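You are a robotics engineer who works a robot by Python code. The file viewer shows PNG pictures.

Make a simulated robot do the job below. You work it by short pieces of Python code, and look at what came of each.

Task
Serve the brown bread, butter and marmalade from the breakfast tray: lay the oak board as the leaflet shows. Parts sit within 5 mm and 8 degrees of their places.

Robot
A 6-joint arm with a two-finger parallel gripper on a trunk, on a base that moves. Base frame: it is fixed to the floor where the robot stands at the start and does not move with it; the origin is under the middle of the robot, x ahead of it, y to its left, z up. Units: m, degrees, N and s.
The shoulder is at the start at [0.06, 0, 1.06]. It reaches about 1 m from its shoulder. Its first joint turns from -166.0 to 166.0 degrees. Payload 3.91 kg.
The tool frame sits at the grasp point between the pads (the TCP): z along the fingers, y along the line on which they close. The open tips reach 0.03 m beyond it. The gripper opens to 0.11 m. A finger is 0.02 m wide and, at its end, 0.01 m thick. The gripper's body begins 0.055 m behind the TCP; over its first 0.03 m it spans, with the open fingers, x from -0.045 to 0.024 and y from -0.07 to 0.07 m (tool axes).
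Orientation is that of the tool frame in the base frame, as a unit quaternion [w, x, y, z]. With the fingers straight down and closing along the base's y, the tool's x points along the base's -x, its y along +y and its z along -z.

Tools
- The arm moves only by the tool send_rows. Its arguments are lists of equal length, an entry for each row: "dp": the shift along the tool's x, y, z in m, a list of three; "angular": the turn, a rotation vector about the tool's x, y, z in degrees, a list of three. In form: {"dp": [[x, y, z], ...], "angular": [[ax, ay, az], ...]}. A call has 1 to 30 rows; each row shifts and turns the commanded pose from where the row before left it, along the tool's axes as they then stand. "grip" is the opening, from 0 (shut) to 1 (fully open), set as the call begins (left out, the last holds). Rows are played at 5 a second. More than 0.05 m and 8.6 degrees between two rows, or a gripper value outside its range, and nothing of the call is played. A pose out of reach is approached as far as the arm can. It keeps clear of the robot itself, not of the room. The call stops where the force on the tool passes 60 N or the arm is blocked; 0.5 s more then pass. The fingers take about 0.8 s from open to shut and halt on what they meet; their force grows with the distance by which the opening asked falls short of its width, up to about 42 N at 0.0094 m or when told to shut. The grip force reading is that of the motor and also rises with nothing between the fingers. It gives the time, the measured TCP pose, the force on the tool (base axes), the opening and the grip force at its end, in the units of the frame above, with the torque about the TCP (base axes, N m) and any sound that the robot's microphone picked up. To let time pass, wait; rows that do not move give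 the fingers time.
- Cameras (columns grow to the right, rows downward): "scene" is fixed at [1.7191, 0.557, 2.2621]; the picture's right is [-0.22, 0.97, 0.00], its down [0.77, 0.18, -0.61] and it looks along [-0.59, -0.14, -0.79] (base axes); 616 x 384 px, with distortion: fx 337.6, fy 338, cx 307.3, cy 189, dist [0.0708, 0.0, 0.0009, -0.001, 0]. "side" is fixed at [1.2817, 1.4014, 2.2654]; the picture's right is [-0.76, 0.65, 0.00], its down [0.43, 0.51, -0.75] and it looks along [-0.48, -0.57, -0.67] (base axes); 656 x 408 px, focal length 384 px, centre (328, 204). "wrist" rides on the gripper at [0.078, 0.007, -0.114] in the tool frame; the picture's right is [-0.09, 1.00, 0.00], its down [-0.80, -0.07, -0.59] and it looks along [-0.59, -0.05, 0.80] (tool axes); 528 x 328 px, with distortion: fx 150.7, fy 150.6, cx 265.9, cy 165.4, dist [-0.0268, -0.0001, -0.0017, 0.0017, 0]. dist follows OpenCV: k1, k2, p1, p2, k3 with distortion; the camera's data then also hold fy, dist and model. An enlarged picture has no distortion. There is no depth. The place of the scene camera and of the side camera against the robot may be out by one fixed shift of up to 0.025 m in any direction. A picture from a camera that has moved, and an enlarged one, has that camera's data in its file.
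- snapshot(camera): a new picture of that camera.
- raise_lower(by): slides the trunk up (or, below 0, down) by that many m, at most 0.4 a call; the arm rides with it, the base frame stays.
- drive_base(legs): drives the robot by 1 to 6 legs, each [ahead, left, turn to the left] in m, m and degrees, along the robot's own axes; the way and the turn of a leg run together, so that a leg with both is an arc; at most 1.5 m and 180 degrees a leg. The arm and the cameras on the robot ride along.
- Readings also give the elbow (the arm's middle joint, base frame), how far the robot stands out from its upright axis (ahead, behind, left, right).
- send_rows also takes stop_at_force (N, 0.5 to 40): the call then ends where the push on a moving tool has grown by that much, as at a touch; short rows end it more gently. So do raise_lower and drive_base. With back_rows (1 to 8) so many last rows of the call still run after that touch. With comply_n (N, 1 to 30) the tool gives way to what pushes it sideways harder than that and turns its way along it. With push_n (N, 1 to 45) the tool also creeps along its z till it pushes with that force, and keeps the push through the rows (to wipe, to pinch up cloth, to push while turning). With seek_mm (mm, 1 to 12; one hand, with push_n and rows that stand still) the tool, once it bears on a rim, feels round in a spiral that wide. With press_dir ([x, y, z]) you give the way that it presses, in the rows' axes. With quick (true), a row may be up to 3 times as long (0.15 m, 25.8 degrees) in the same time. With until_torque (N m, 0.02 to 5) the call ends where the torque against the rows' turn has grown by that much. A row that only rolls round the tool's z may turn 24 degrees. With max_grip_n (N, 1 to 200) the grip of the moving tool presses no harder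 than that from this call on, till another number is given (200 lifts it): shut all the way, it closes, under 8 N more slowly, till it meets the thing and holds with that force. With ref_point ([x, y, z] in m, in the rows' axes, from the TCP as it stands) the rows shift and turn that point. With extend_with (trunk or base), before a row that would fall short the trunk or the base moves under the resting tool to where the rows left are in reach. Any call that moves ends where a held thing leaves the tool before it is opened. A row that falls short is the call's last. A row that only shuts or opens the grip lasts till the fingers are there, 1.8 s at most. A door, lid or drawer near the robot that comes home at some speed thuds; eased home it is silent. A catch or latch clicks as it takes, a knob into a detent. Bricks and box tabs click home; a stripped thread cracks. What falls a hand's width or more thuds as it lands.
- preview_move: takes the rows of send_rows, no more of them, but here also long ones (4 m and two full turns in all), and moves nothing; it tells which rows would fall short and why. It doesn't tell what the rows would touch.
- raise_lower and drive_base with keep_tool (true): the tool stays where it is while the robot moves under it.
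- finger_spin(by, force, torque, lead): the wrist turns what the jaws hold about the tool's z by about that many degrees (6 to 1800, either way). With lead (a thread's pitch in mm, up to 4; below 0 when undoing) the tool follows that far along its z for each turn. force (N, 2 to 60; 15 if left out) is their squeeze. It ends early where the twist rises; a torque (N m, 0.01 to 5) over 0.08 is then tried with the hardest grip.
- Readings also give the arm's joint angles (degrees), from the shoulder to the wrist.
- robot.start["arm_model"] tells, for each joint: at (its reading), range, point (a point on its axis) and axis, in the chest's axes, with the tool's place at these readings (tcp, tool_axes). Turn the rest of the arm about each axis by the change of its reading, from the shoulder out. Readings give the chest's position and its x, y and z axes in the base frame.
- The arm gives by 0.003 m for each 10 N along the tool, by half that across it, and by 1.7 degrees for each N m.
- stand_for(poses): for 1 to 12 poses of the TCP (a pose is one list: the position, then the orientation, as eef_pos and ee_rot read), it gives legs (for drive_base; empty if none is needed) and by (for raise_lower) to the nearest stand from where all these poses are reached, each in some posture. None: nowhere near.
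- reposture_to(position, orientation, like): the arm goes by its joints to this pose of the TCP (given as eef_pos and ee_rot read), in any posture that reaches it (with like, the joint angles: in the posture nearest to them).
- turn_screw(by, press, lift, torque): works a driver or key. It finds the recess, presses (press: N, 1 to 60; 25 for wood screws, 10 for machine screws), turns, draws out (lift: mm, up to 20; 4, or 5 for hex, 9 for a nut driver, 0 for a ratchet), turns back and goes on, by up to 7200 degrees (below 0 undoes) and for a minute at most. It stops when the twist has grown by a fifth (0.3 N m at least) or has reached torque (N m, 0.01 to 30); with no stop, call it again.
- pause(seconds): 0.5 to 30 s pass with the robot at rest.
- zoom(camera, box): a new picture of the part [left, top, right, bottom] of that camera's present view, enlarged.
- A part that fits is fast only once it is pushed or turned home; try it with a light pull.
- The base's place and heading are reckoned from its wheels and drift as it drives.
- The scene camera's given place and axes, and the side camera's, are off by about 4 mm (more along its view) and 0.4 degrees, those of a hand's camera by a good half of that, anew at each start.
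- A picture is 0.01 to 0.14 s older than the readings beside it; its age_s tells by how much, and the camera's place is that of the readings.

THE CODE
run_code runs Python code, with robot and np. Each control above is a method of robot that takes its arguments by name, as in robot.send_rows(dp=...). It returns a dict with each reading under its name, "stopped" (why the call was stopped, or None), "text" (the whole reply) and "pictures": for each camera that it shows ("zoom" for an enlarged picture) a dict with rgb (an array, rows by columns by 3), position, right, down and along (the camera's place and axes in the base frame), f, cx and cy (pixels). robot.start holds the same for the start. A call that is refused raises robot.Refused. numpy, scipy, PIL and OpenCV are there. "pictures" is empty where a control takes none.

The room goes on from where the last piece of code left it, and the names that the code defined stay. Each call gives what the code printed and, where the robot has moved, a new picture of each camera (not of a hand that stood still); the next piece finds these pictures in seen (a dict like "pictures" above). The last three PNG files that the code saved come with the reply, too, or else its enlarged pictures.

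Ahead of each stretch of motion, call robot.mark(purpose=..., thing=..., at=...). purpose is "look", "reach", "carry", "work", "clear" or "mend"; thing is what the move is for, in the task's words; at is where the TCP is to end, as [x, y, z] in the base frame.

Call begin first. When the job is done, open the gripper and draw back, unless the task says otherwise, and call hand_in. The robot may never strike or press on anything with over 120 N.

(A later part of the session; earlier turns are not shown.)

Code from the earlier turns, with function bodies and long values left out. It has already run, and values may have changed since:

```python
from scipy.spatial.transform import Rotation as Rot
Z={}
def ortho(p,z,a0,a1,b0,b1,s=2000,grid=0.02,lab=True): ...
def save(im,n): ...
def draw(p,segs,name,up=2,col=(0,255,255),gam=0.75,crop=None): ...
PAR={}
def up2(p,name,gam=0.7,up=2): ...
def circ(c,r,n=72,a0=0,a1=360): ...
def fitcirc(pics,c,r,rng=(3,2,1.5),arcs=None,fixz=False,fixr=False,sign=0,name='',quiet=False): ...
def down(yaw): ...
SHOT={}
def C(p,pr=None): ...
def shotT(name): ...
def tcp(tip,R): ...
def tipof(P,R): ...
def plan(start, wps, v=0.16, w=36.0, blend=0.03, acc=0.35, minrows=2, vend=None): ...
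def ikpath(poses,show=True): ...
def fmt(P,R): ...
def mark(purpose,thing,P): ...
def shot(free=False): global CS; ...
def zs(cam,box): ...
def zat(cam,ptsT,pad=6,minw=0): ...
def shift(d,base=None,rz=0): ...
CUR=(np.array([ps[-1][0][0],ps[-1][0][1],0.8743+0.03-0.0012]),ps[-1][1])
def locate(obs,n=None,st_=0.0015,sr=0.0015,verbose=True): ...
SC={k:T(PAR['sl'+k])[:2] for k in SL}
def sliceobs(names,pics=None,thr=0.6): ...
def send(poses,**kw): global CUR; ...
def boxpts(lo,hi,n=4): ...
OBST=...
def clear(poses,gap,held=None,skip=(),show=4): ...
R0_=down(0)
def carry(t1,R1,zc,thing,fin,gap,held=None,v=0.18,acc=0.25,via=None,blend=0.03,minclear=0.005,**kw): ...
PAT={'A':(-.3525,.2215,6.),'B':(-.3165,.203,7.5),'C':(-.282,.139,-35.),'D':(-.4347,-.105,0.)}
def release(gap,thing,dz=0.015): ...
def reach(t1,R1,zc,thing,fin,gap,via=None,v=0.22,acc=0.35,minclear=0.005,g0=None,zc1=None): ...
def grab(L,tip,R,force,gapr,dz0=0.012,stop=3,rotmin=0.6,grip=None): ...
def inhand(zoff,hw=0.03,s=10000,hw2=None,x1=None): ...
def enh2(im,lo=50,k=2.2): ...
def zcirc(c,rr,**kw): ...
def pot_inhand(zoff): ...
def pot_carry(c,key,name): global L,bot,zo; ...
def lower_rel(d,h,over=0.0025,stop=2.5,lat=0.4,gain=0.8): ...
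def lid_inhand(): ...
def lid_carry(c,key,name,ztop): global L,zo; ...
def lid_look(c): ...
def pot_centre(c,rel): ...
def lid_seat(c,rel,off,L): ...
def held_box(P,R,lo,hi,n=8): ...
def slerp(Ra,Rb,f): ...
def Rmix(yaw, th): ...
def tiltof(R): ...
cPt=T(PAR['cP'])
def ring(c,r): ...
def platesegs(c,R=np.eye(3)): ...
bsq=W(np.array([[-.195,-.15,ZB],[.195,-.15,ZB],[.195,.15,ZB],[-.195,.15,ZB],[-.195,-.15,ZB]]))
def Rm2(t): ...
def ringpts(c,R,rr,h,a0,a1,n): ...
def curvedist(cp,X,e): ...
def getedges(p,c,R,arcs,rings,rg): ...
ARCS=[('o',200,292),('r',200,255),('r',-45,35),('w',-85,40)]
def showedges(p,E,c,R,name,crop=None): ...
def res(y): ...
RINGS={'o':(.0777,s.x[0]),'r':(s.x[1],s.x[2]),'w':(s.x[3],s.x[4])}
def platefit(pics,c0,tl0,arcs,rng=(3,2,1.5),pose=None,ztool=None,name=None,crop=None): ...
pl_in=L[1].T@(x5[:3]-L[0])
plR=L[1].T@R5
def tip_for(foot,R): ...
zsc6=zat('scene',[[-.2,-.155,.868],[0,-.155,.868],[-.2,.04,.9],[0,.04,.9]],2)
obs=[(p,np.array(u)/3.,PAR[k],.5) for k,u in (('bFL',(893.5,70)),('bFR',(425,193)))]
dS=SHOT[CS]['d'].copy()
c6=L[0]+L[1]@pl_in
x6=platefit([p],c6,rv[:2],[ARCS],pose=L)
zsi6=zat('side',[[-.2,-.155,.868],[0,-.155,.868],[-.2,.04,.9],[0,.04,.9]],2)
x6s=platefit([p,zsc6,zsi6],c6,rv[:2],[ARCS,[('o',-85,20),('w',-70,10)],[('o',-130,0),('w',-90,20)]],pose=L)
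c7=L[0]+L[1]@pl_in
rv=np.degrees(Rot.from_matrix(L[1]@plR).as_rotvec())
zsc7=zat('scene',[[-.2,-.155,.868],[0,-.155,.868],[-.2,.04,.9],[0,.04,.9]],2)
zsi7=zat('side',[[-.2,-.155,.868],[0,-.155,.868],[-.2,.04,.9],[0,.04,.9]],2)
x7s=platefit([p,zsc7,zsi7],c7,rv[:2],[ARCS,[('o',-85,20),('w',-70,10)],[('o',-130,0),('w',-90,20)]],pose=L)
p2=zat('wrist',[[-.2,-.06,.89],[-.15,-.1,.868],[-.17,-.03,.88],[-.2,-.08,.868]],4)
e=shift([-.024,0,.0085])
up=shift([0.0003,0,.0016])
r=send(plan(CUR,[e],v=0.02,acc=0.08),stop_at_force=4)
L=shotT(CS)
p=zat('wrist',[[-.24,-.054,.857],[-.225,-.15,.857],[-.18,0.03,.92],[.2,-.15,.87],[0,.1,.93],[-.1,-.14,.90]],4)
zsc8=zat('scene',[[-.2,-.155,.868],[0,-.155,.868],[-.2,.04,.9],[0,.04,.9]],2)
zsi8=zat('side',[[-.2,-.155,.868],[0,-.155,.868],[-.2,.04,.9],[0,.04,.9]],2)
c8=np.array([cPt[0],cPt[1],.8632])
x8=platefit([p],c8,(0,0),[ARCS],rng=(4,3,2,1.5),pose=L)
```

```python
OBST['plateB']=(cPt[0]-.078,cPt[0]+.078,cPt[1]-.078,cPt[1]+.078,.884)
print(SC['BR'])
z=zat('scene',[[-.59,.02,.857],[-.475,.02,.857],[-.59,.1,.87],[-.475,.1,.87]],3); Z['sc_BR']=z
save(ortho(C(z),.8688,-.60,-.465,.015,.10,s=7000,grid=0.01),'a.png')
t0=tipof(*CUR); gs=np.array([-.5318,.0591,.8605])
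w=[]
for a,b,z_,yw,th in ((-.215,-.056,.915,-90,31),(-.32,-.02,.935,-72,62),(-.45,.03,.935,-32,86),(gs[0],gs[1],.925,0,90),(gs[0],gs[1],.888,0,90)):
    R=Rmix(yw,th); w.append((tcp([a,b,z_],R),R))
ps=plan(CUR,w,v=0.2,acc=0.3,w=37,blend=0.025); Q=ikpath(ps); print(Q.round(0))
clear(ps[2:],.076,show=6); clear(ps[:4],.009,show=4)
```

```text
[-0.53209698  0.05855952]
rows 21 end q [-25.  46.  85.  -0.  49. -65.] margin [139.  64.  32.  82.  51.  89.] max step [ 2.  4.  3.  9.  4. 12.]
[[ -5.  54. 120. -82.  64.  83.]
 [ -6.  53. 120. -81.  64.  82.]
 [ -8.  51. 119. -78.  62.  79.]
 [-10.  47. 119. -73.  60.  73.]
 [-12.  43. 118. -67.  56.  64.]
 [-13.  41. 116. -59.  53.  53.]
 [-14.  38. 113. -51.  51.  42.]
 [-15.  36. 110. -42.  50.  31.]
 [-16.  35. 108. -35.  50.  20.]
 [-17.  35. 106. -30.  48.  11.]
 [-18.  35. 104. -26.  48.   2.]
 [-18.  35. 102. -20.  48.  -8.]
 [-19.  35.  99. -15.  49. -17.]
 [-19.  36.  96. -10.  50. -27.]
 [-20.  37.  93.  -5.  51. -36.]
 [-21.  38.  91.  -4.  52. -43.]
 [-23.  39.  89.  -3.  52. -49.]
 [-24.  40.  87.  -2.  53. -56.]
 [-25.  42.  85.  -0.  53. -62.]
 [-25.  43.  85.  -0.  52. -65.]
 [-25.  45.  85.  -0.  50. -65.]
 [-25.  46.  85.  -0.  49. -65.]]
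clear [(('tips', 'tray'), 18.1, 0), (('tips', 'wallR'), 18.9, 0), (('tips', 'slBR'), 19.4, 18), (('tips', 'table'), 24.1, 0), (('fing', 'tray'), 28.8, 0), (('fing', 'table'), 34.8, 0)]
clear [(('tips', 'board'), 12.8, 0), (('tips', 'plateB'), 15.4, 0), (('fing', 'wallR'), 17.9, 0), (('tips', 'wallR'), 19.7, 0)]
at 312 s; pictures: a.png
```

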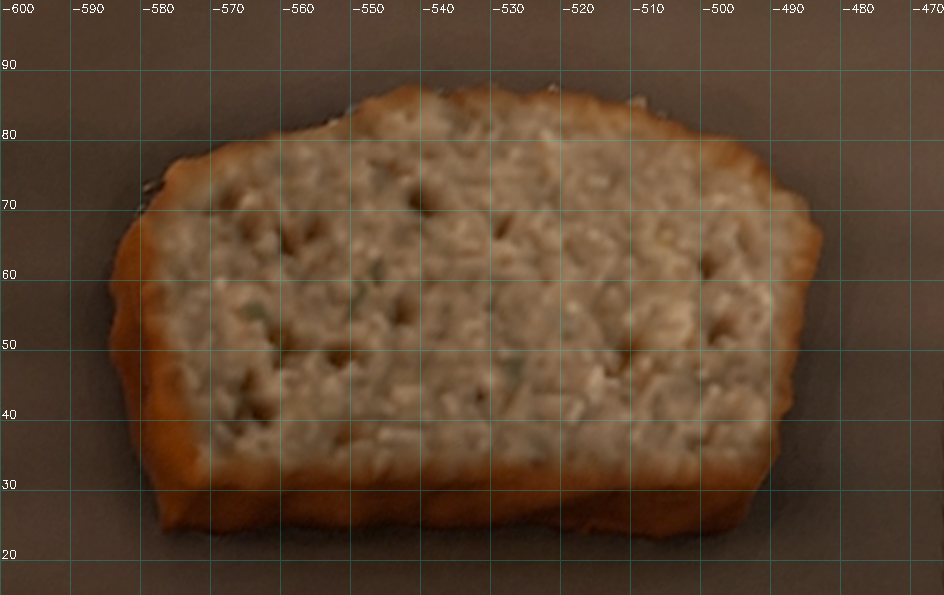

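```python
R=Rmix(-88,38); e=(tcp([-.225,-.052,.93],R),R)
ps0=plan(CUR,[e],v=0.15,acc=0.3,w=37); clear(ps0,.009)
w=[]
for a,b,z_,yw,th in ((-.32,-.02,.938,-70,64),(-.45,.03,.935,-32,86),(gs[0],gs[1],.925,0,90),(gs[0],gs[1],.886,0,90)):
    R=Rmix(yw,th); w.append((tcp([a,b,z_],R),R))
ps=plan(e,w,v=0.2,acc=0.3,w=37,blend=0.025); Q=ikpath(ps0+ps)
if clear([e]+ps,.074,show=6)>.008:
    mark('clear','plate',e[0]); r=send(ps0)
    mark('reach','sixth slice',tcp(gs,R0_)); r=send(ps,grip=.074/.11,max_grip_n=200)
    shot(); L=shotT(CS); print(fmt(*L))
    obs,pp=sliceobs(['BR']); L=locate(obs)
    p=pp['BR']; Z['w_BR']=p
    save(ortho(C(p),.8688,-.60,-.465,.005,.11,s=7000,grid=0.01),'a.png')
```

```text
clear [(('tips', 'board'), 12.2, 0), (('tips', 'plateB'), 14.1, 0), (('fing', 'wallR'), 17.4, 0), (('tips', 'wallR'), 19.8, 0)]
rows 24 end q [-25.  46.  85.  -0.  49. -65.] margin [139.  64.  32.  82.  51.  89.] max step [ 2.  4.  3.  9.  3. 11.]
clear [(('tips', 'slBR'), 17.2, 19), (('tips', 'tray'), 28.5, 19), (('tips', 'wallR'), 33.5, 0), (('tips', 'table'), 34.5, 19), (('fing', 'slBR'), 43.6, 19), (('fing', 'tray'), 48.4, 0)]
t 313.8 tip [-226.1  -52.1  929.2]  yaw -176.65 tilt(a,b) 51.73 -0.25 | err [-1.1 -0.1 -0.8] [-0.16  0.27 -0.07] | F [ 0.7 -0.1 -0.1] gap 0.0086 gf 0.0 q [-9.7, 42.3, 0.0, 118.3, -67.4, 57.2, 65.0] None []
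t 318.1 tip [-531.9   57.1  885.5]  yaw -90.01 tilt(a,b) -0.11 0.13 | err [-0.1 -2.  -0.5] [ 0.13  0.11 -0.01] | F [-0.7  0.7  0. ] gap 0.0744 gf 0.2 q [-25.5, 45.6, 0.0, 85.6, 0.1, 48.6, -65.1] None []
tip [-532.1   57.4  885.8]  yaw -90.05 tilt(a,b) -0.12 0.10
BR [-1.4  0. ] 0.88 | BR [-1.7 -0.1] 0.9 | BR [-1.7  0. ] 0.93 | BR [-1.3 -0.2] 0.85 | BR [-1.6 -0.2] 0.92 | BR [-1.9 -0.3] 0.9 | 
located tip [-530.    57.5  886.7]  yaw -90.04 tilt(a,b) -0.12 0.10 moved [2.  0.1 0.9] rms 0.32 sd [0.5 0.2 1.  1.5 1.5 1.5] 6
at 318 s; pictures: scene, wrist, side, a.png
```

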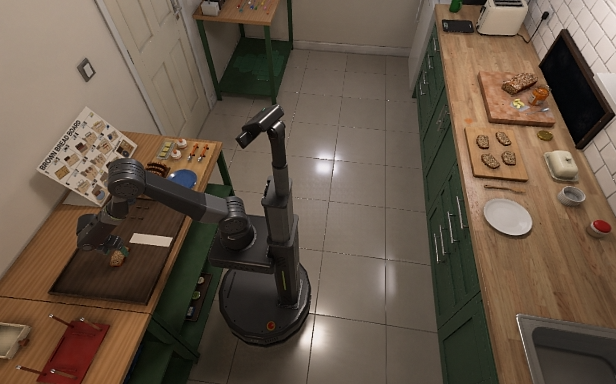

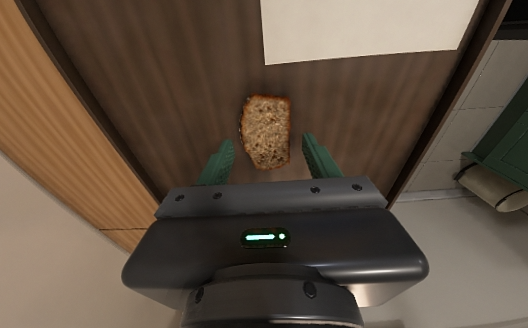

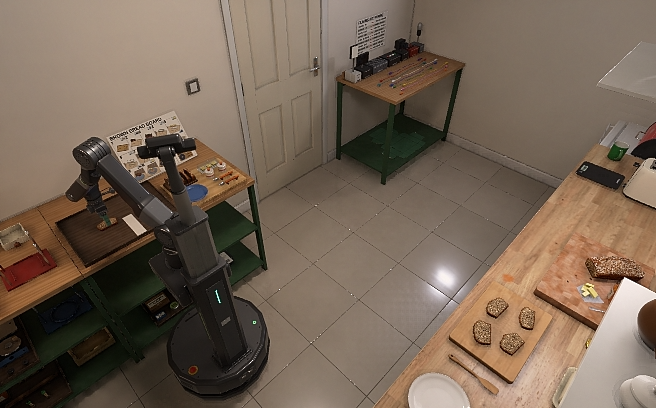

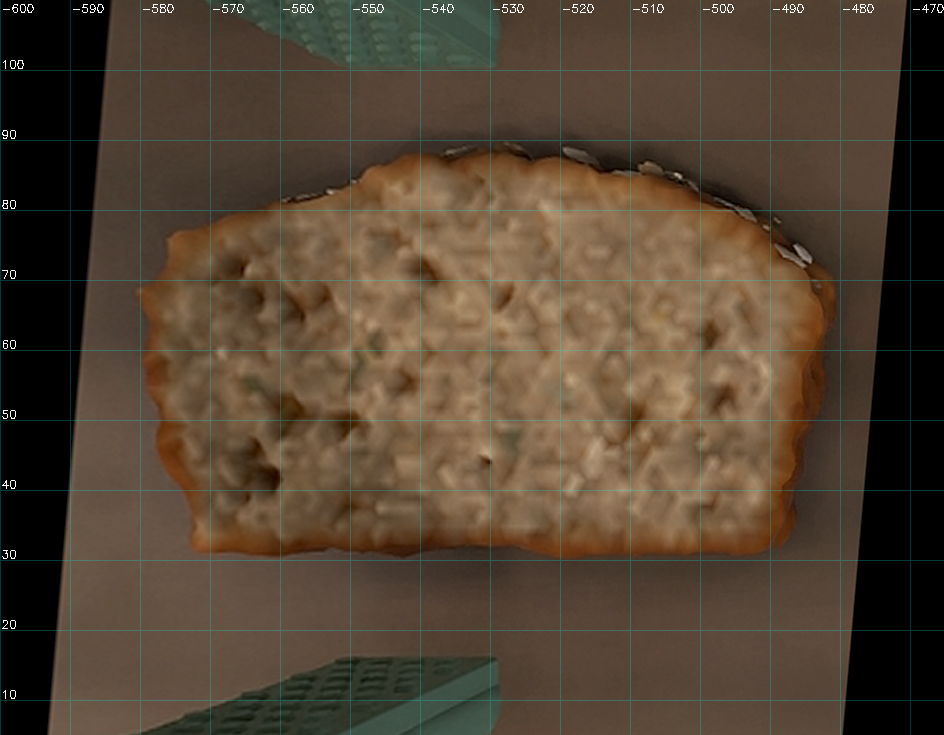

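```python
gs=np.array([-.5310,.0596,.8610])
dS=SHOT[CS]['d'].copy()
ok=grab(L,gs,R0_,10,(.050,.064)); print(ok)
shot(); SHOT[CS]['d']=dS; L=shotT(CS); print(fmt(*L))
p=zat('wrist',[[-.585,.015,.8688],[-.47,.015,.8688],[-.585,.105,.8688],[-.47,.105,.8688]],3); Z['w_BR2']=p
save(ortho(C(p),.8688,-.60,-.465,.005,.11,s=7000,grid=0.01),'a.png')
obs,pp=sliceobs(['BR'])
```

```text
t 319.8 tip [-533.8   59.9  860.9]  yaw -90.01 tilt(a,b) -0.12 0.01 | err [-3.1  0.9 -0.1] [ 0.01  0.12 -0.01] | F [ 0.1 -0.   1.2] gap 0.0744 gf 0.1 q [-25.6, 48.5, 0.0, 85.5, 0.1, 45.9, -65.0] None []
t 322.2 tip [-533.3   61.7  861.3]  yaw -90.01 tilt(a,b) 0.02 0.23 | err [-2.6  2.6  0.3] [ 0.23 -0.02 -0.01] | F [-0.7 -0.2  1.6] gap 0.0563 gf 10.3 q [-25.5, 48.5, 0.0, 85.5, -0.1, 45.7, -64.9] None ['mean force: [-0.07, -0.09, 0.25]']
True
tip [-530.8   61.9  862.1]  yaw -90.06 tilt(a,b) 0.07 0.20
BR [0.6 2.8] 0.88 | BR [0.6 2.5] 0.89 | BR [0.9 2.5] 0.91 | BR [0.8 2.8] 0.84 | BR [0.8 2.6] 0.9 | BR [0.8 2.4] 0.89 |
at 322 s; pictures: scene, wrist, side, a.png
```

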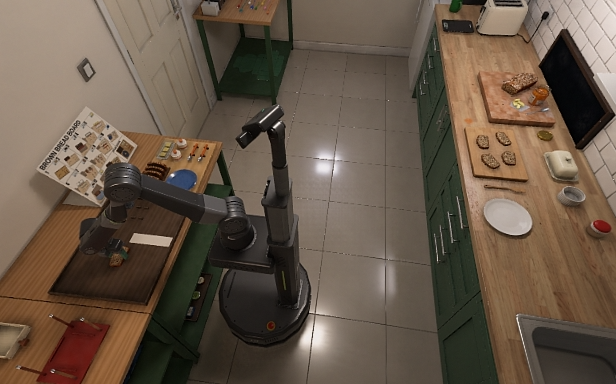

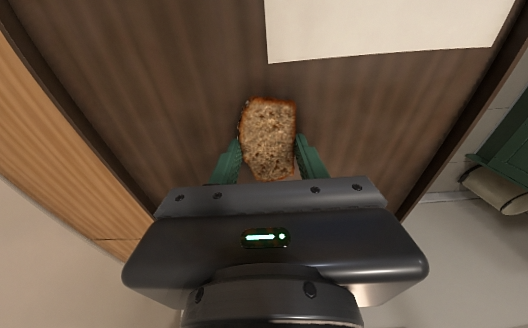

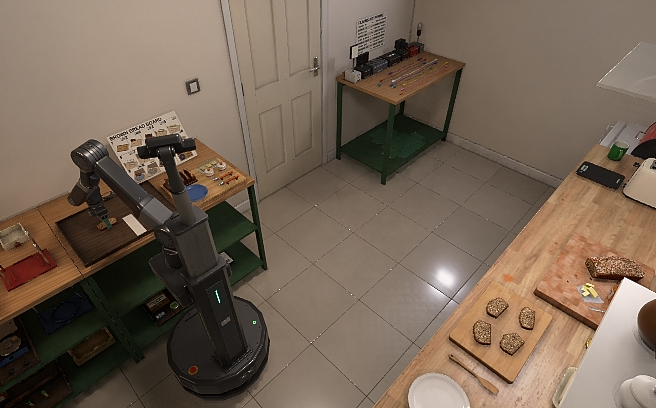

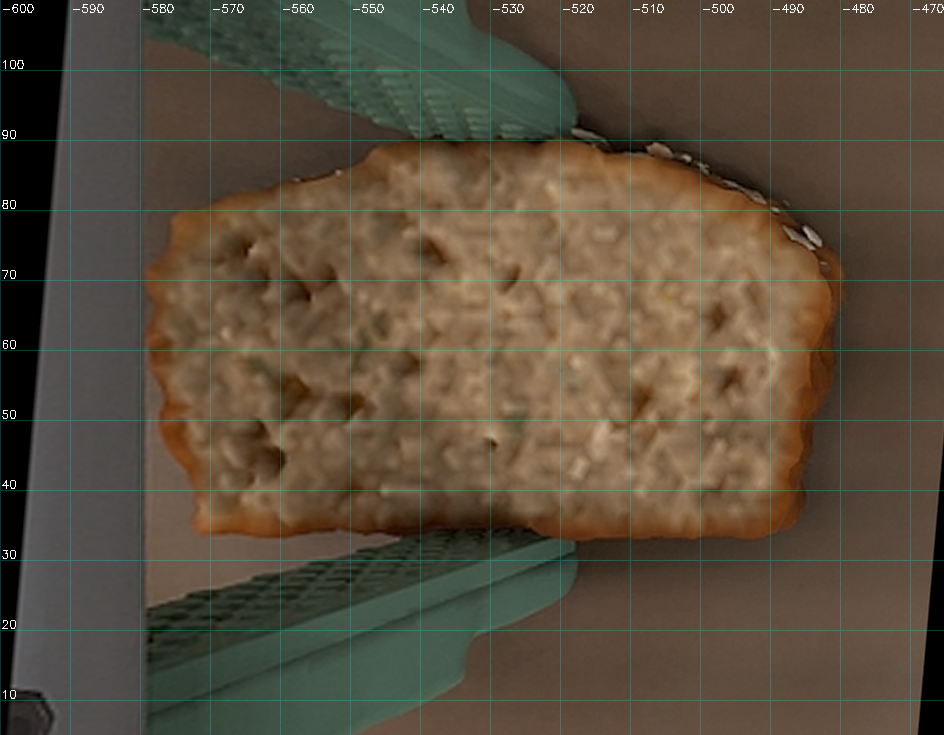

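```python
OBST.pop('slBR')
hs=held_box(*L,[-.580,.033,.857],[-.480,.092,.870])
ts=np.array([-.1002,-.0586,.8797]); zoff=.8688-tipof(*L)[2]
r=carry([ts[0],ts[1],.897],R0_,.918,'sixth slice',ts,.0563,held=hs,minclear=0.004)
shot(); L=shotT(CS); print(fmt(*L))
p=zat('wrist',[[-.18,-.15,.88],[-.015,-.15,.88],[-.18,.03,.88],[-.015,.03,.88]],3); Z['w_sl3']=p
zt=tipof(*L)[2]+zoff
xo=fitcirc([p],[cPt[0],cPt[1],.8632+.01744],.0777,rng=(4,2,1.5),arcs=[(-75,75)],fixr=True,name='plate edge')
xo2=fitcirc([p],[cPt[0],cPt[1],.8632+.01744],.0777,rng=(4,2,1.5),arcs=[(-75,75)],fixz=True,name='plate edge')
save(np.hstack([ortho(C(p),.8746,-.17,-.02,-.14,.02,s=5000,grid=0.01),ortho(C(p),zt,-.17,-.02,-.14,.02,s=5000,grid=0.01)]),'a.png')
```

```text
rows 19 end q [  28.   40.   94.    0.   45. -118.] margin [136.  70.  53. 164.  63.  54.] max step [5. 2. 3. 0. 3. 5.]
clear [(('held', 'plateB'), 7.8, 15), (('tips', 'plateB'), 12.5, 15), (('held', 'board'), 23.6, 15), (('tips', 'board'), 28.3, 15)]
t 327.1 tip [-103.4  -56.8  895.6]  yaw -90.01 tilt(a,b) -0.12 0.01 | err [-3.2  1.8 -1.4] [ 0.01  0.12 -0.01] | F [ 0.1 -0.3 -0.2] gap 0.0563 gf 10.7 q [27.2, 40.3, 0.0, 94.6, 0.1, 45.1, -117.9] None []
tip [-103.2  -57.   895.7]  yaw -89.96 tilt(a,b) -0.09 0.02
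plate edge [-101.6  -59.3  879.6   77.7] med 0.04 [90]
plate edge [-101.1  -59.3  880.6   77.2] med 0.04 [90]
at 327 s; pictures: scene, wrist, side, a.png
```

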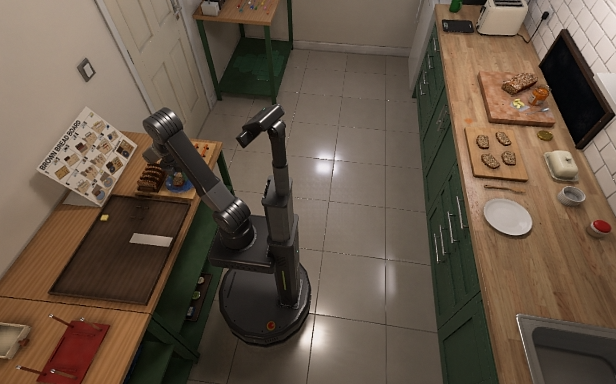

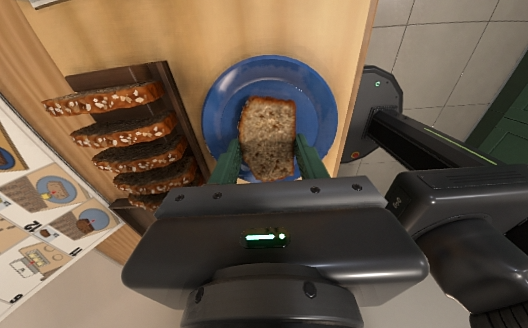

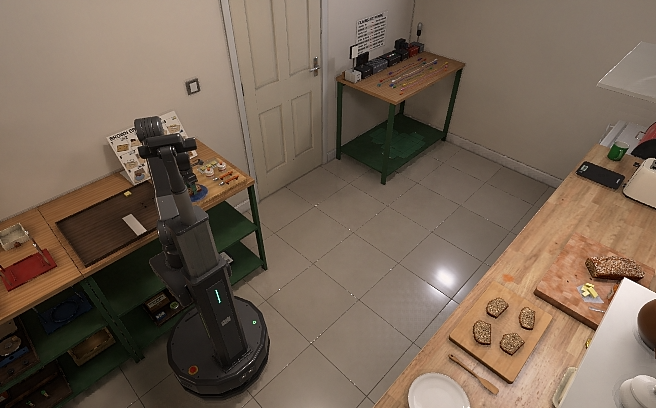

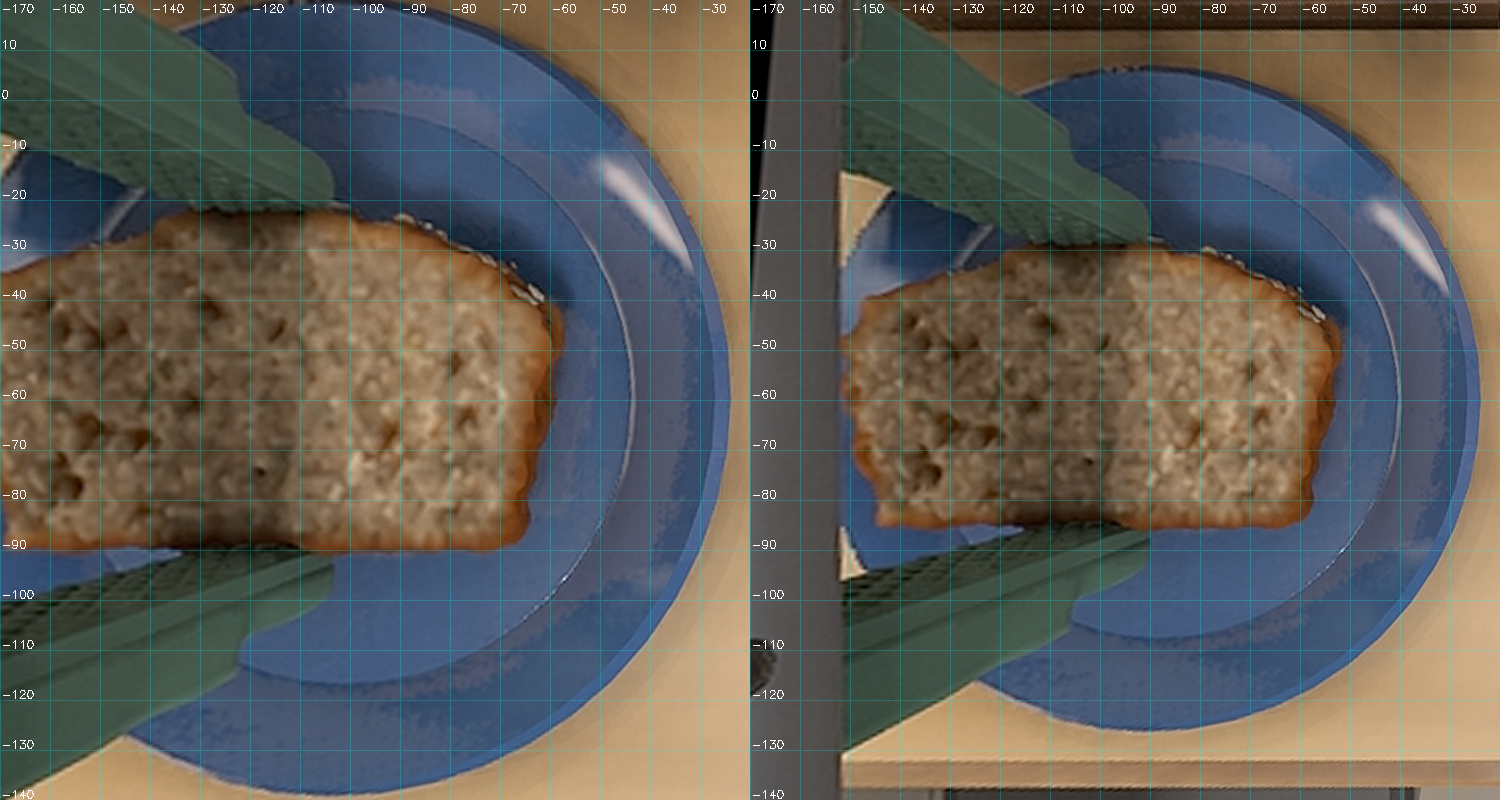

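```python
pl=Z['plan']; print(type(pl))
if isinstance(pl,dict): up2(pl,'a.png',.8)
else: save(pl,'a.png')
z=zs('wrist',[0,150,130,260]); up2(z,'b.png',.8)
```

```text
<class 'dict'>
at 327 s; pictures: a.png, b.png
```

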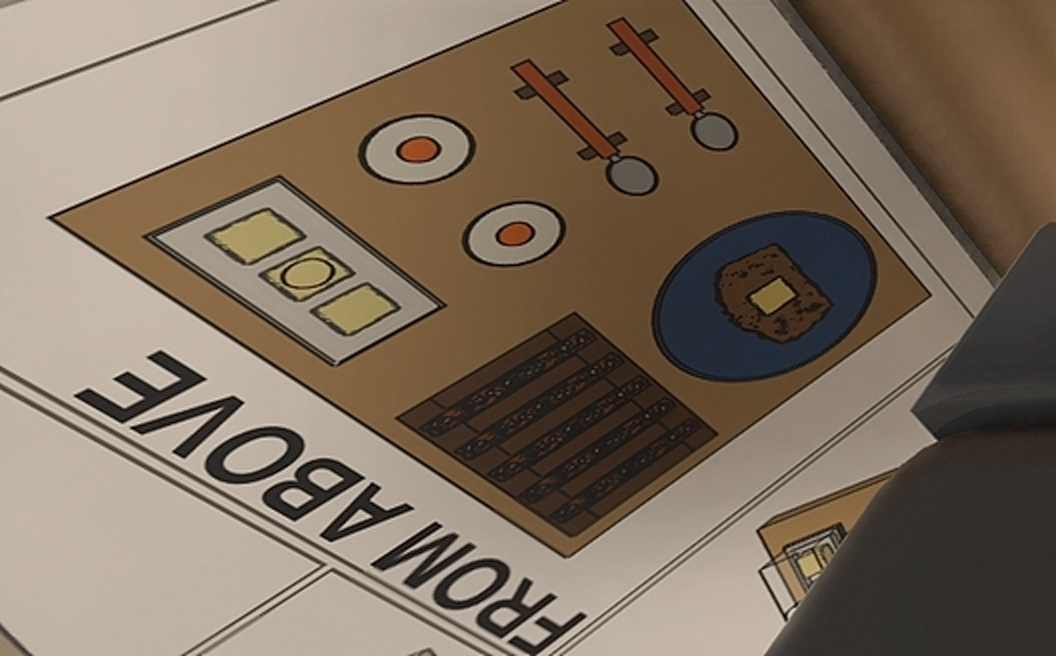

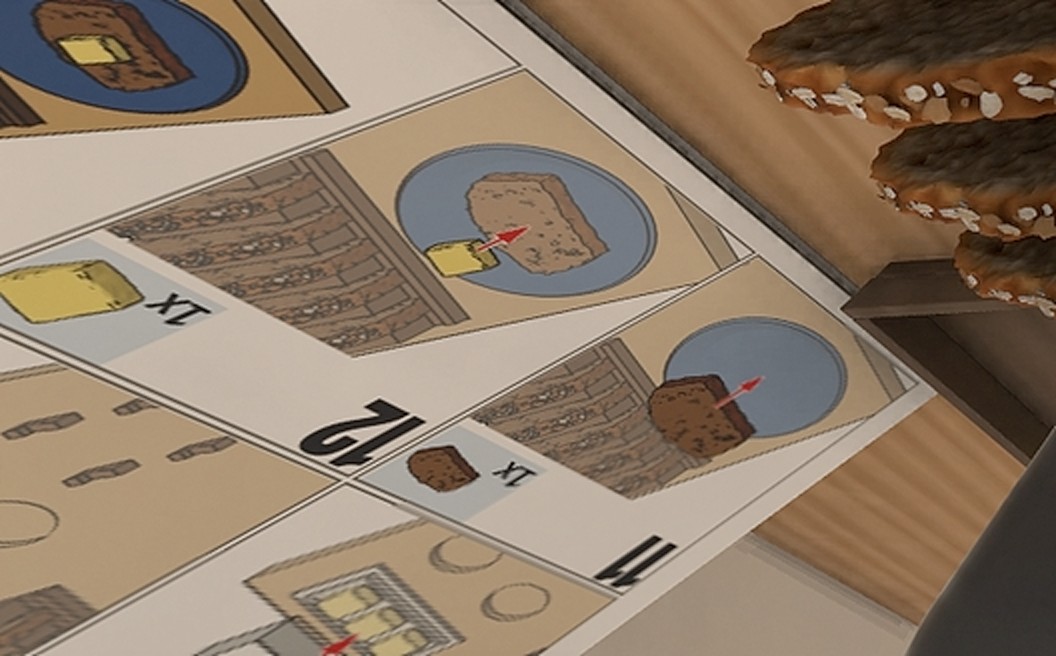

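```python
r=lower_rel([.0023,-.0019],.0162,over=.003,stop=2.0,lat=0.4,gain=0.85)
shot(); L=shotT(CS); print(fmt(*L))
p=zat('wrist',[[-.18,-.15,.88],[-.015,-.15,.88],[-.18,.03,.88],[-.015,.03,.88]],3); Z['w_sl4']=p
zt=tipof(*L)[2]+zoff; print(zt)
xo=fitcirc([p],[cPt[0],cPt[1],.8632+.01744],.0777,rng=(4,2,1.5),arcs=[(-75,75)],fixr=True,name='plate edge')
save(ortho(C(p),zt,-.17,-.02,-.14,.02,s=5000,grid=0.01),'a.png')
```

```text
t 329.2 tip [-99.7 -56.7 877.7]  yaw -90.12 tilt(a,b) -0.12 0.01 | err [-1.5  3.5 -0.1] [ 0.01  0.12 -0.12] | F [-0.6  0.3  0.7] gap 0.0563 gf 10.6 q [27.6, 42.3, 0.0, 95.0, 0.2, 42.7, -118.2] stopped in row 7: the force on the tool changed by as much as was asked; the commanded pose now lies on the row's line, as far along as the tool got ["stopped in row 7: the force on the tool changed by as much as was asked; the commanded pose now lies on the row's line, as far along as the tool got"]
tip [-99.9 -57.5 878.1]  yaw -90.12 tilt(a,b) -0.12 0.05
0.8848697828841188
plate edge [-100.3  -58.5  879.5   77.7] med 0.04 [90]
at 329 s; pictures: scene, wrist, side, a.png
```

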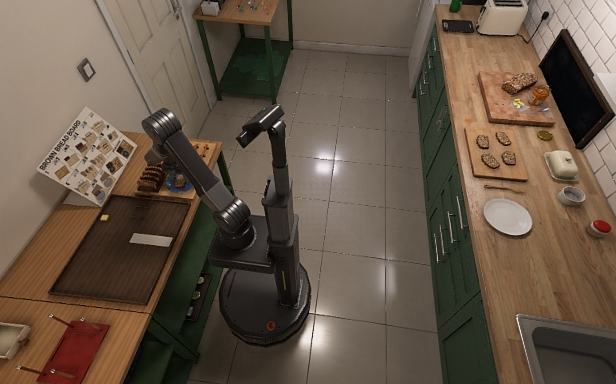

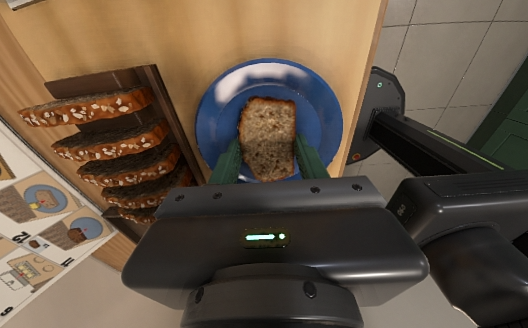

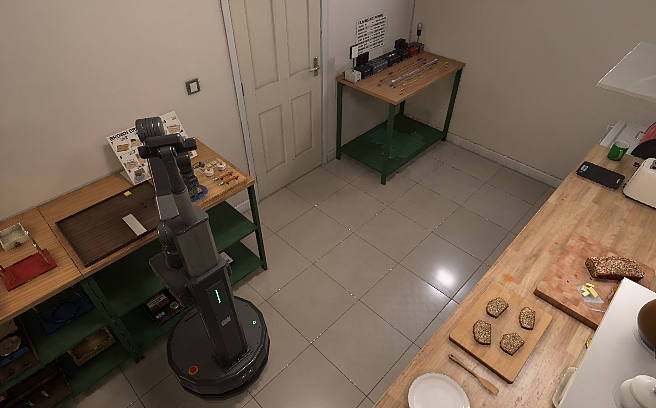

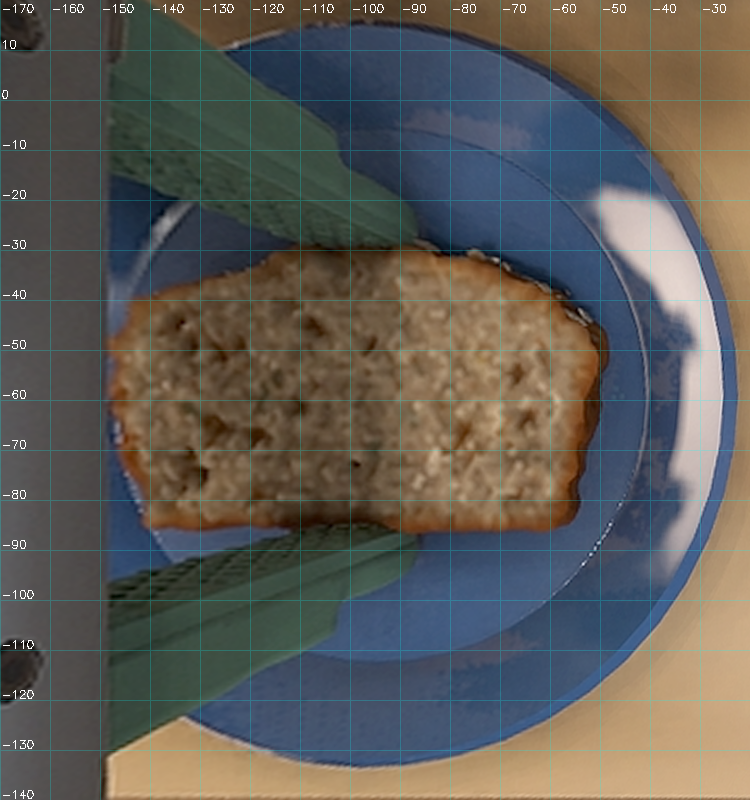

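```python
r=release(.068,'sixth slice',0.02)
OBST['slP']=(-.149,-.051,-.088,-.028,.887)
shot(); L=shotT(CS); print(fmt(*L))
p=zat('wrist',[[-.18,-.15,.88],[-.015,-.15,.88],[-.18,.03,.88],[-.015,.03,.88]],3); Z['w_sl5']=p
xo=fitcirc([p],[cPt[0],cPt[1],.8632+.01744],.0777,rng=(4,2,1.5),arcs=[(-75,75)],fixr=True,name='plate edge')
save(ortho(C(p),.8850,-.17,-.02,-.14,.02,s=5000,grid=0.01),'a.png')
print(PAT)
za=zat('scene',[[-.385,.19,.857],[-.32,.19,.857],[-.385,.255,.872],[-.32,.255,.872]],2)
zb=zat('side',[[-.385,.19,.857],[-.32,.19,.857],[-.385,.255,.872],[-.32,.255,.872]],2)
save(np.hstack([ortho(C(z_),.8655,-.385,-.32,.19,.26,s=9000,grid=0.01) for z_ in (za,zb)]),'b.png')
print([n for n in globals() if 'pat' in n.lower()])
```

```text
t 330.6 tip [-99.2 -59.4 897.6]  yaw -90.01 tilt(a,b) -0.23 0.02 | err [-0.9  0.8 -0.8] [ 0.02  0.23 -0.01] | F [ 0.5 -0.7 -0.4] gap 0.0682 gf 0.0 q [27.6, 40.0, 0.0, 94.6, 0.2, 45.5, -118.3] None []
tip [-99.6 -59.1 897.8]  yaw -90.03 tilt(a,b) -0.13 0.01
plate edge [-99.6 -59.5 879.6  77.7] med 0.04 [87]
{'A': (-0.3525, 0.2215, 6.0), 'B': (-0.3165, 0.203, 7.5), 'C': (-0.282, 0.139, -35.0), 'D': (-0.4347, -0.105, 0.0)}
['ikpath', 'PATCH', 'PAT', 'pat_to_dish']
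at 331 s; pictures: scene, wrist, side, a.png, b.png
```

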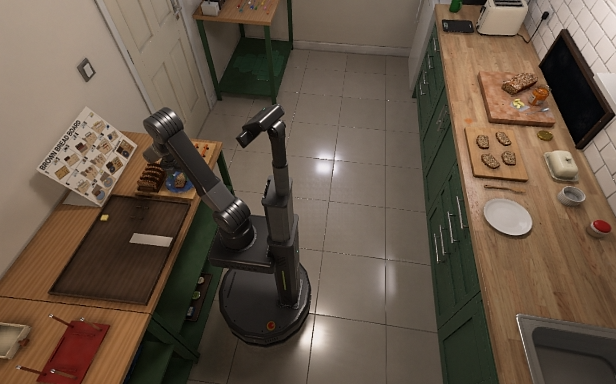

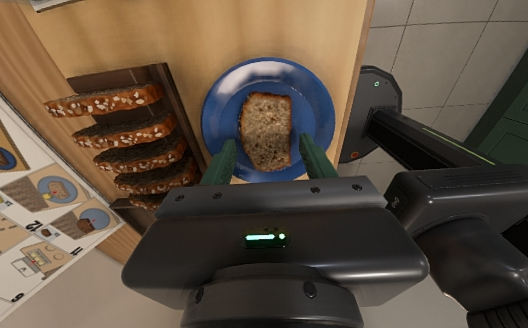

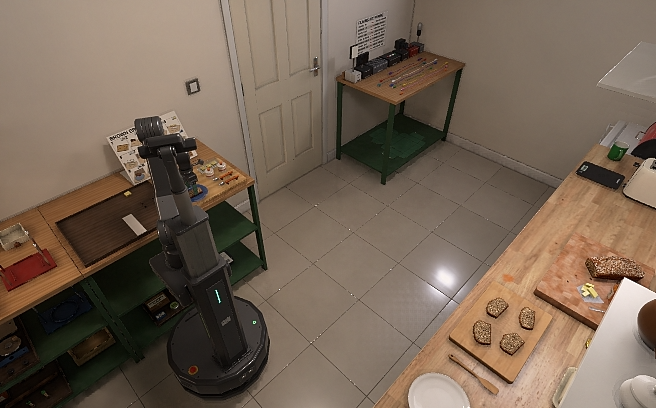

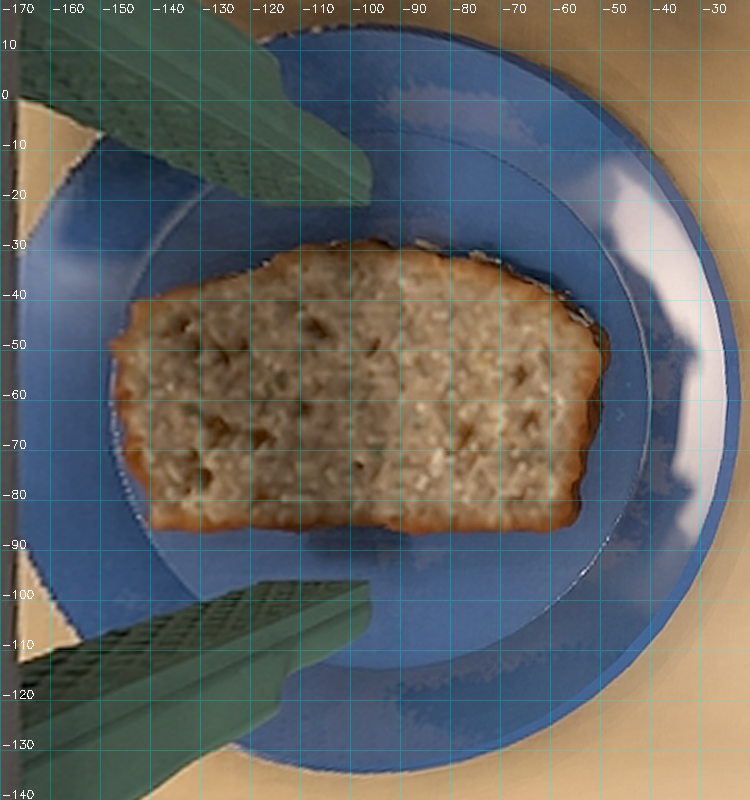

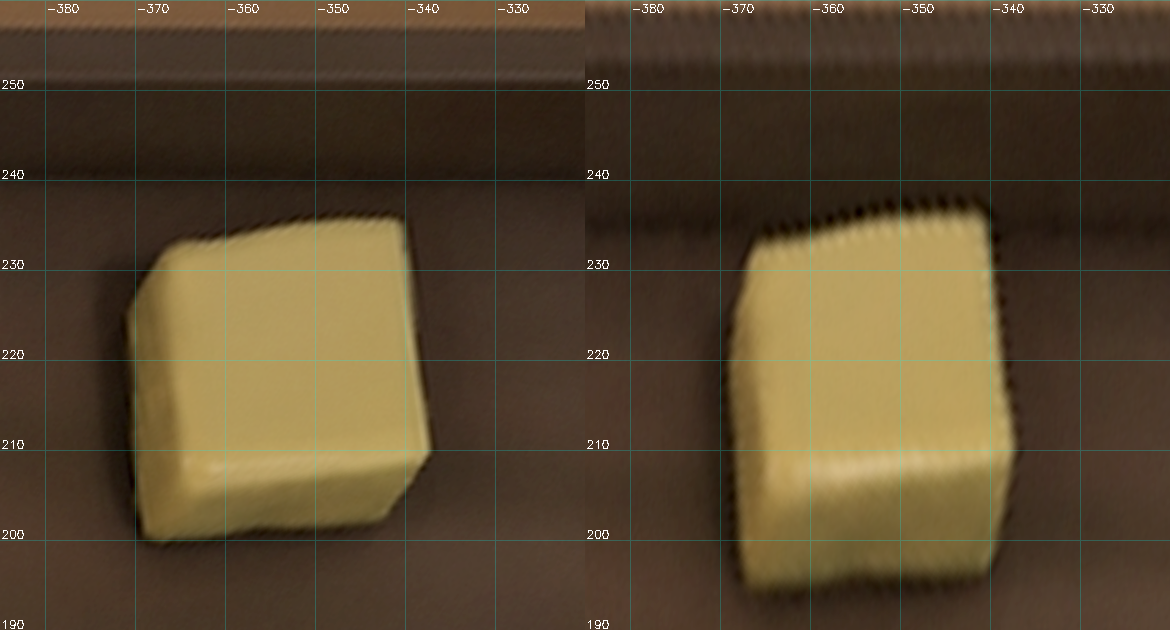

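```python
RA=down(-84); ga=np.array([-.3524,.2213,.8615])
r=reach([ga[0],ga[1],.882],RA,.953,'last pat',ga,.040,minclear=0.005,zc1=.93,via=[(tcp([-.225,.075,.953],down(-42)),down(-42))])
shot(); L=shotT(CS); print(fmt(*L))
p=zat('wrist',[[-.385,.19,.857],[-.32,.19,.857],[-.385,.255,.872],[-.32,.255,.872]],3); Z['w_pa1']=p
save(ortho(C(p),.8655,-.385,-.32,.19,.26,s=10000,grid=0.01),'a.png')
```

```text
rows 16 end q [-4. 60. 55. -0. 64. -2.] margin [136.  58.  53. 164.  47.  54.] max step [ 4.  3.  6.  0.  3. 12.]
clear [(('tips', 'wallB'), 16.4, 13), (('tips', 'in0'), 23.5, 3), (('tips', 'tray'), 24.5, 13), (('tips', 'in1'), 27.3, 2)]
clear [(('tips', 'in0'), 23.5, 4), (('tips', 'in1'), 23.5, 3)]
t 334.8 tip [-353.8  225.   884.1]  yaw -173.77 tilt(a,b) 0.01 0.33 | err [-1.4  3.7  2.1] [ 0.33 -0.01  0.23] | F [ 0.2 -0.9 -0. ] gap 0.0401 gf 0.1 q [-4.5, 60.0, 0.0, 55.3, 0.0, 64.3, -2.3] None []
tip [-354.7  224.   884.2]  yaw -173.84 tilt(a,b) 0.00 0.23
at 335 s; pictures: scene, wrist, side, a.png
```

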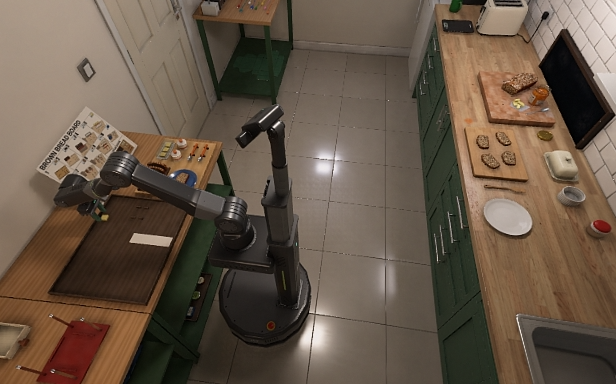

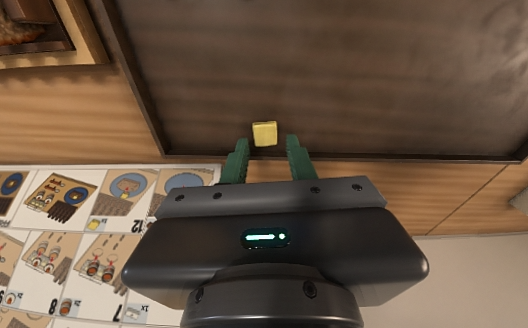

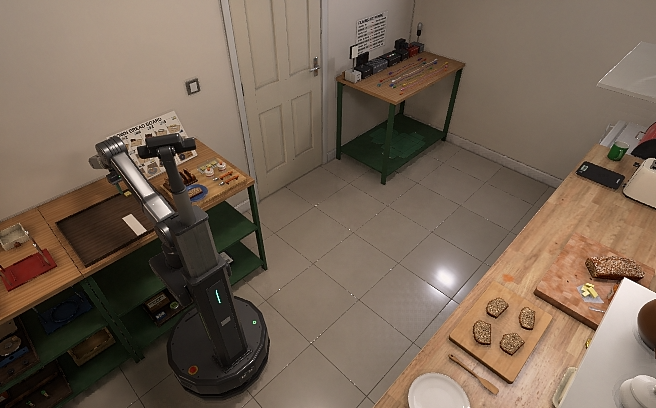

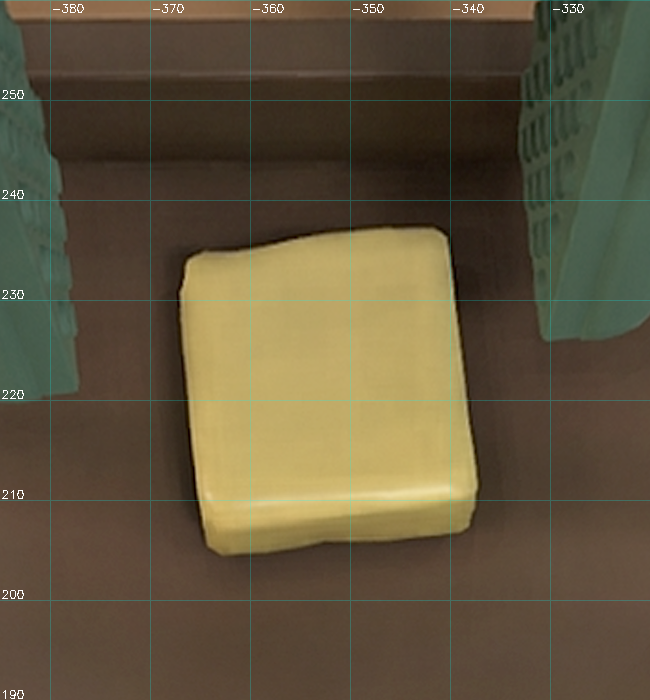

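```python
ga=np.array([-.3524,.2225,.8615])
ok=grab(L,ga,RA,8,(.022,.030)); print(ok)
shot(); L=shotT(CS); print(fmt(*L))
p=zat('wrist',[[-.385,.19,.857],[-.32,.19,.857],[-.385,.255,.872],[-.32,.255,.872]],3); Z['w_pa2']=p
zo=.8655-tipof(*L)[2]; print(zo)
im0=inhand(zo)
save(ortho(C(p),.8655,-.385,-.32,.19,.26,s=10000,grid=0.01),'a.png'); save(im0,'b.png')
```

```text
t 336.5 tip [-352.1  221.8  859.9]  yaw -173.77 tilt(a,b) 0.01 0.33 | err [ 0.8 -1.1 -1.6] [ 0.33 -0.01  0.23] | F [-0.3  1.3 -0.3] gap 0.0401 gf 0.0 q [-4.3, 61.7, 0.0, 56.0, 0.0, 61.8, -2.5] None []
t 337.9 tip [-352.6  221.6  860.3]  yaw -173.86 tilt(a,b) 0.08 0.08 | err [ 0.3 -1.3 -1.2] [ 0.08 -0.08  0.14] | F [ 0.6 -0.6  1.1] gap 0.0272 gf 7.0 q [-4.4, 61.8, 0.0, 55.9, -0.1, 62.1, -2.4] None ['mean force: [0.24, 0.17, 0.36]']
True
tip [-352.   221.6  860.1]  yaw -173.84 tilt(a,b) 0.06 0.09
0.00544466907957275
at 338 s; pictures: scene, wrist, side, a.png, b.png
```

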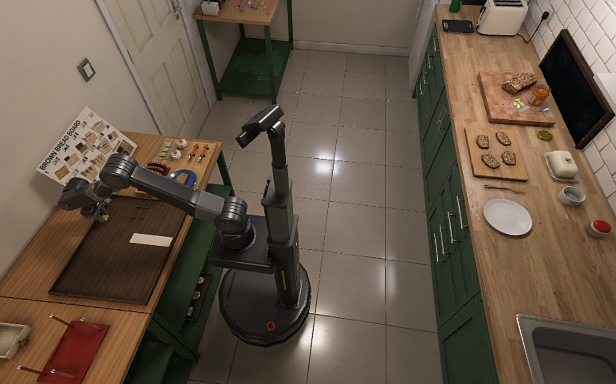

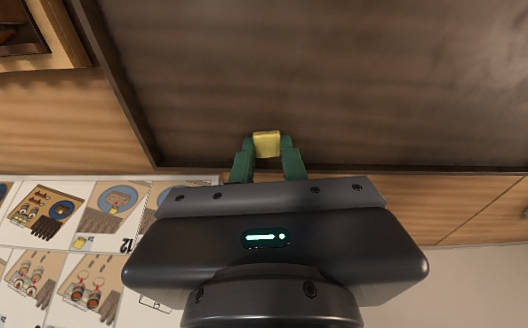

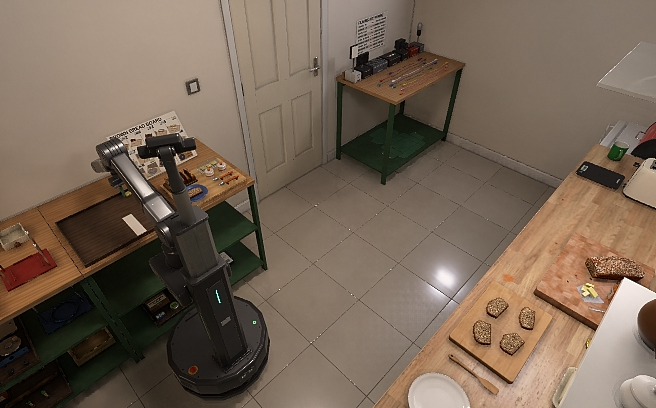

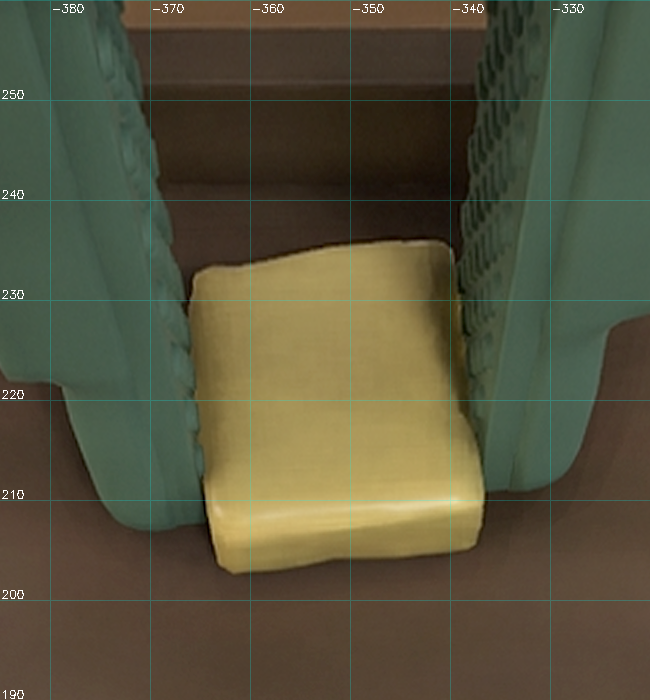

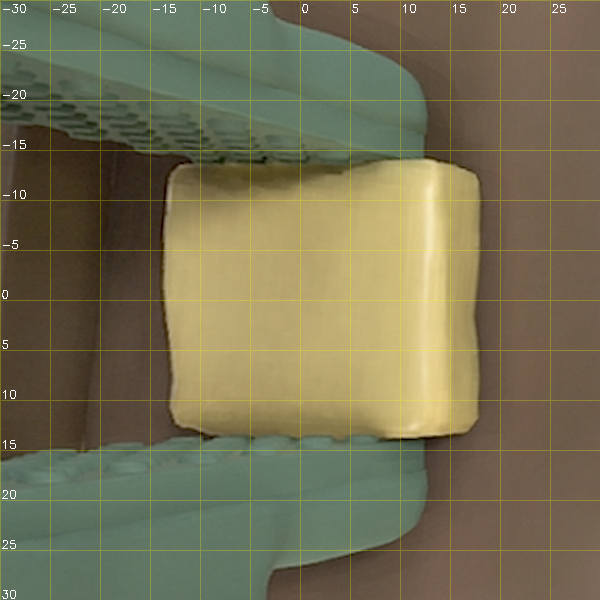

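```python
RB=down(-90); tp=np.array([-.0996,-.0590,.8888])
r=carry([tp[0],tp[1],.902],RB,.955,'last pat',tp,.0272,boxpts([-.014,-.014,.024],[.014,.014,.034]),v=0.2,acc=0.3,minclear=0.003)
shot(); L=shotT(CS); print(fmt(*L))
p=zat('wrist',[[-.18,-.145,.88],[-.015,-.145,.88],[-.18,.02,.88],[-.015,.02,.88]],3); Z['w_pa3']=p
xo=fitcirc([p],[cPt[0],cPt[1],.8797],.0777,rng=(4,2,1.5),arcs=[(195,345)],fixr=True,name='plate edge')
zt=tipof(*L)[2]+zo
save(np.hstack([ortho(C(p),.885,-.16,-.04,-.11,-.02,s=6000,grid=0.01),ortho(C(p),zt,-.16,-.04,-.11,-.02,s=6000,grid=0.01)]),'a.png')
save(np.hstack([im0,inhand(zo)]),'b.png')
```

```text
rows 17 end q [ 28.  40.  94.   0.  46. -28.] margin [136.  56.  52. 164.  44. 144.] max step [4. 3. 6. 0. 3. 4.]
clear [(('held', 'slP'), 11.0, 13), (('held', 'plateB'), 14.0, 13), (('tips', 'slP'), 14.5, 13), (('tips', 'plateB'), 17.5, 13)]
t 342.3 tip [-99.  -58.2 899.6]  yaw 179.87 tilt(a,b) -0.25 -0.06 | err [ 0.6  0.8 -2.4] [-0.06  0.25 -0.13] | F [0.3 0.2 0.5] gap 0.0272 gf 6.9 q [27.8, 40.0, 0.0, 94.2, 0.3, 45.9, -28.5] None []
tip [-98.8 -58.5 899.3]  yaw 179.83 tilt(a,b) -0.30 -0.10
plate edge [-100.3  -57.8  879.6   77.7] med 0.04 [90]
at 342 s; pictures: scene, wrist, side, a.png, b.png
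```

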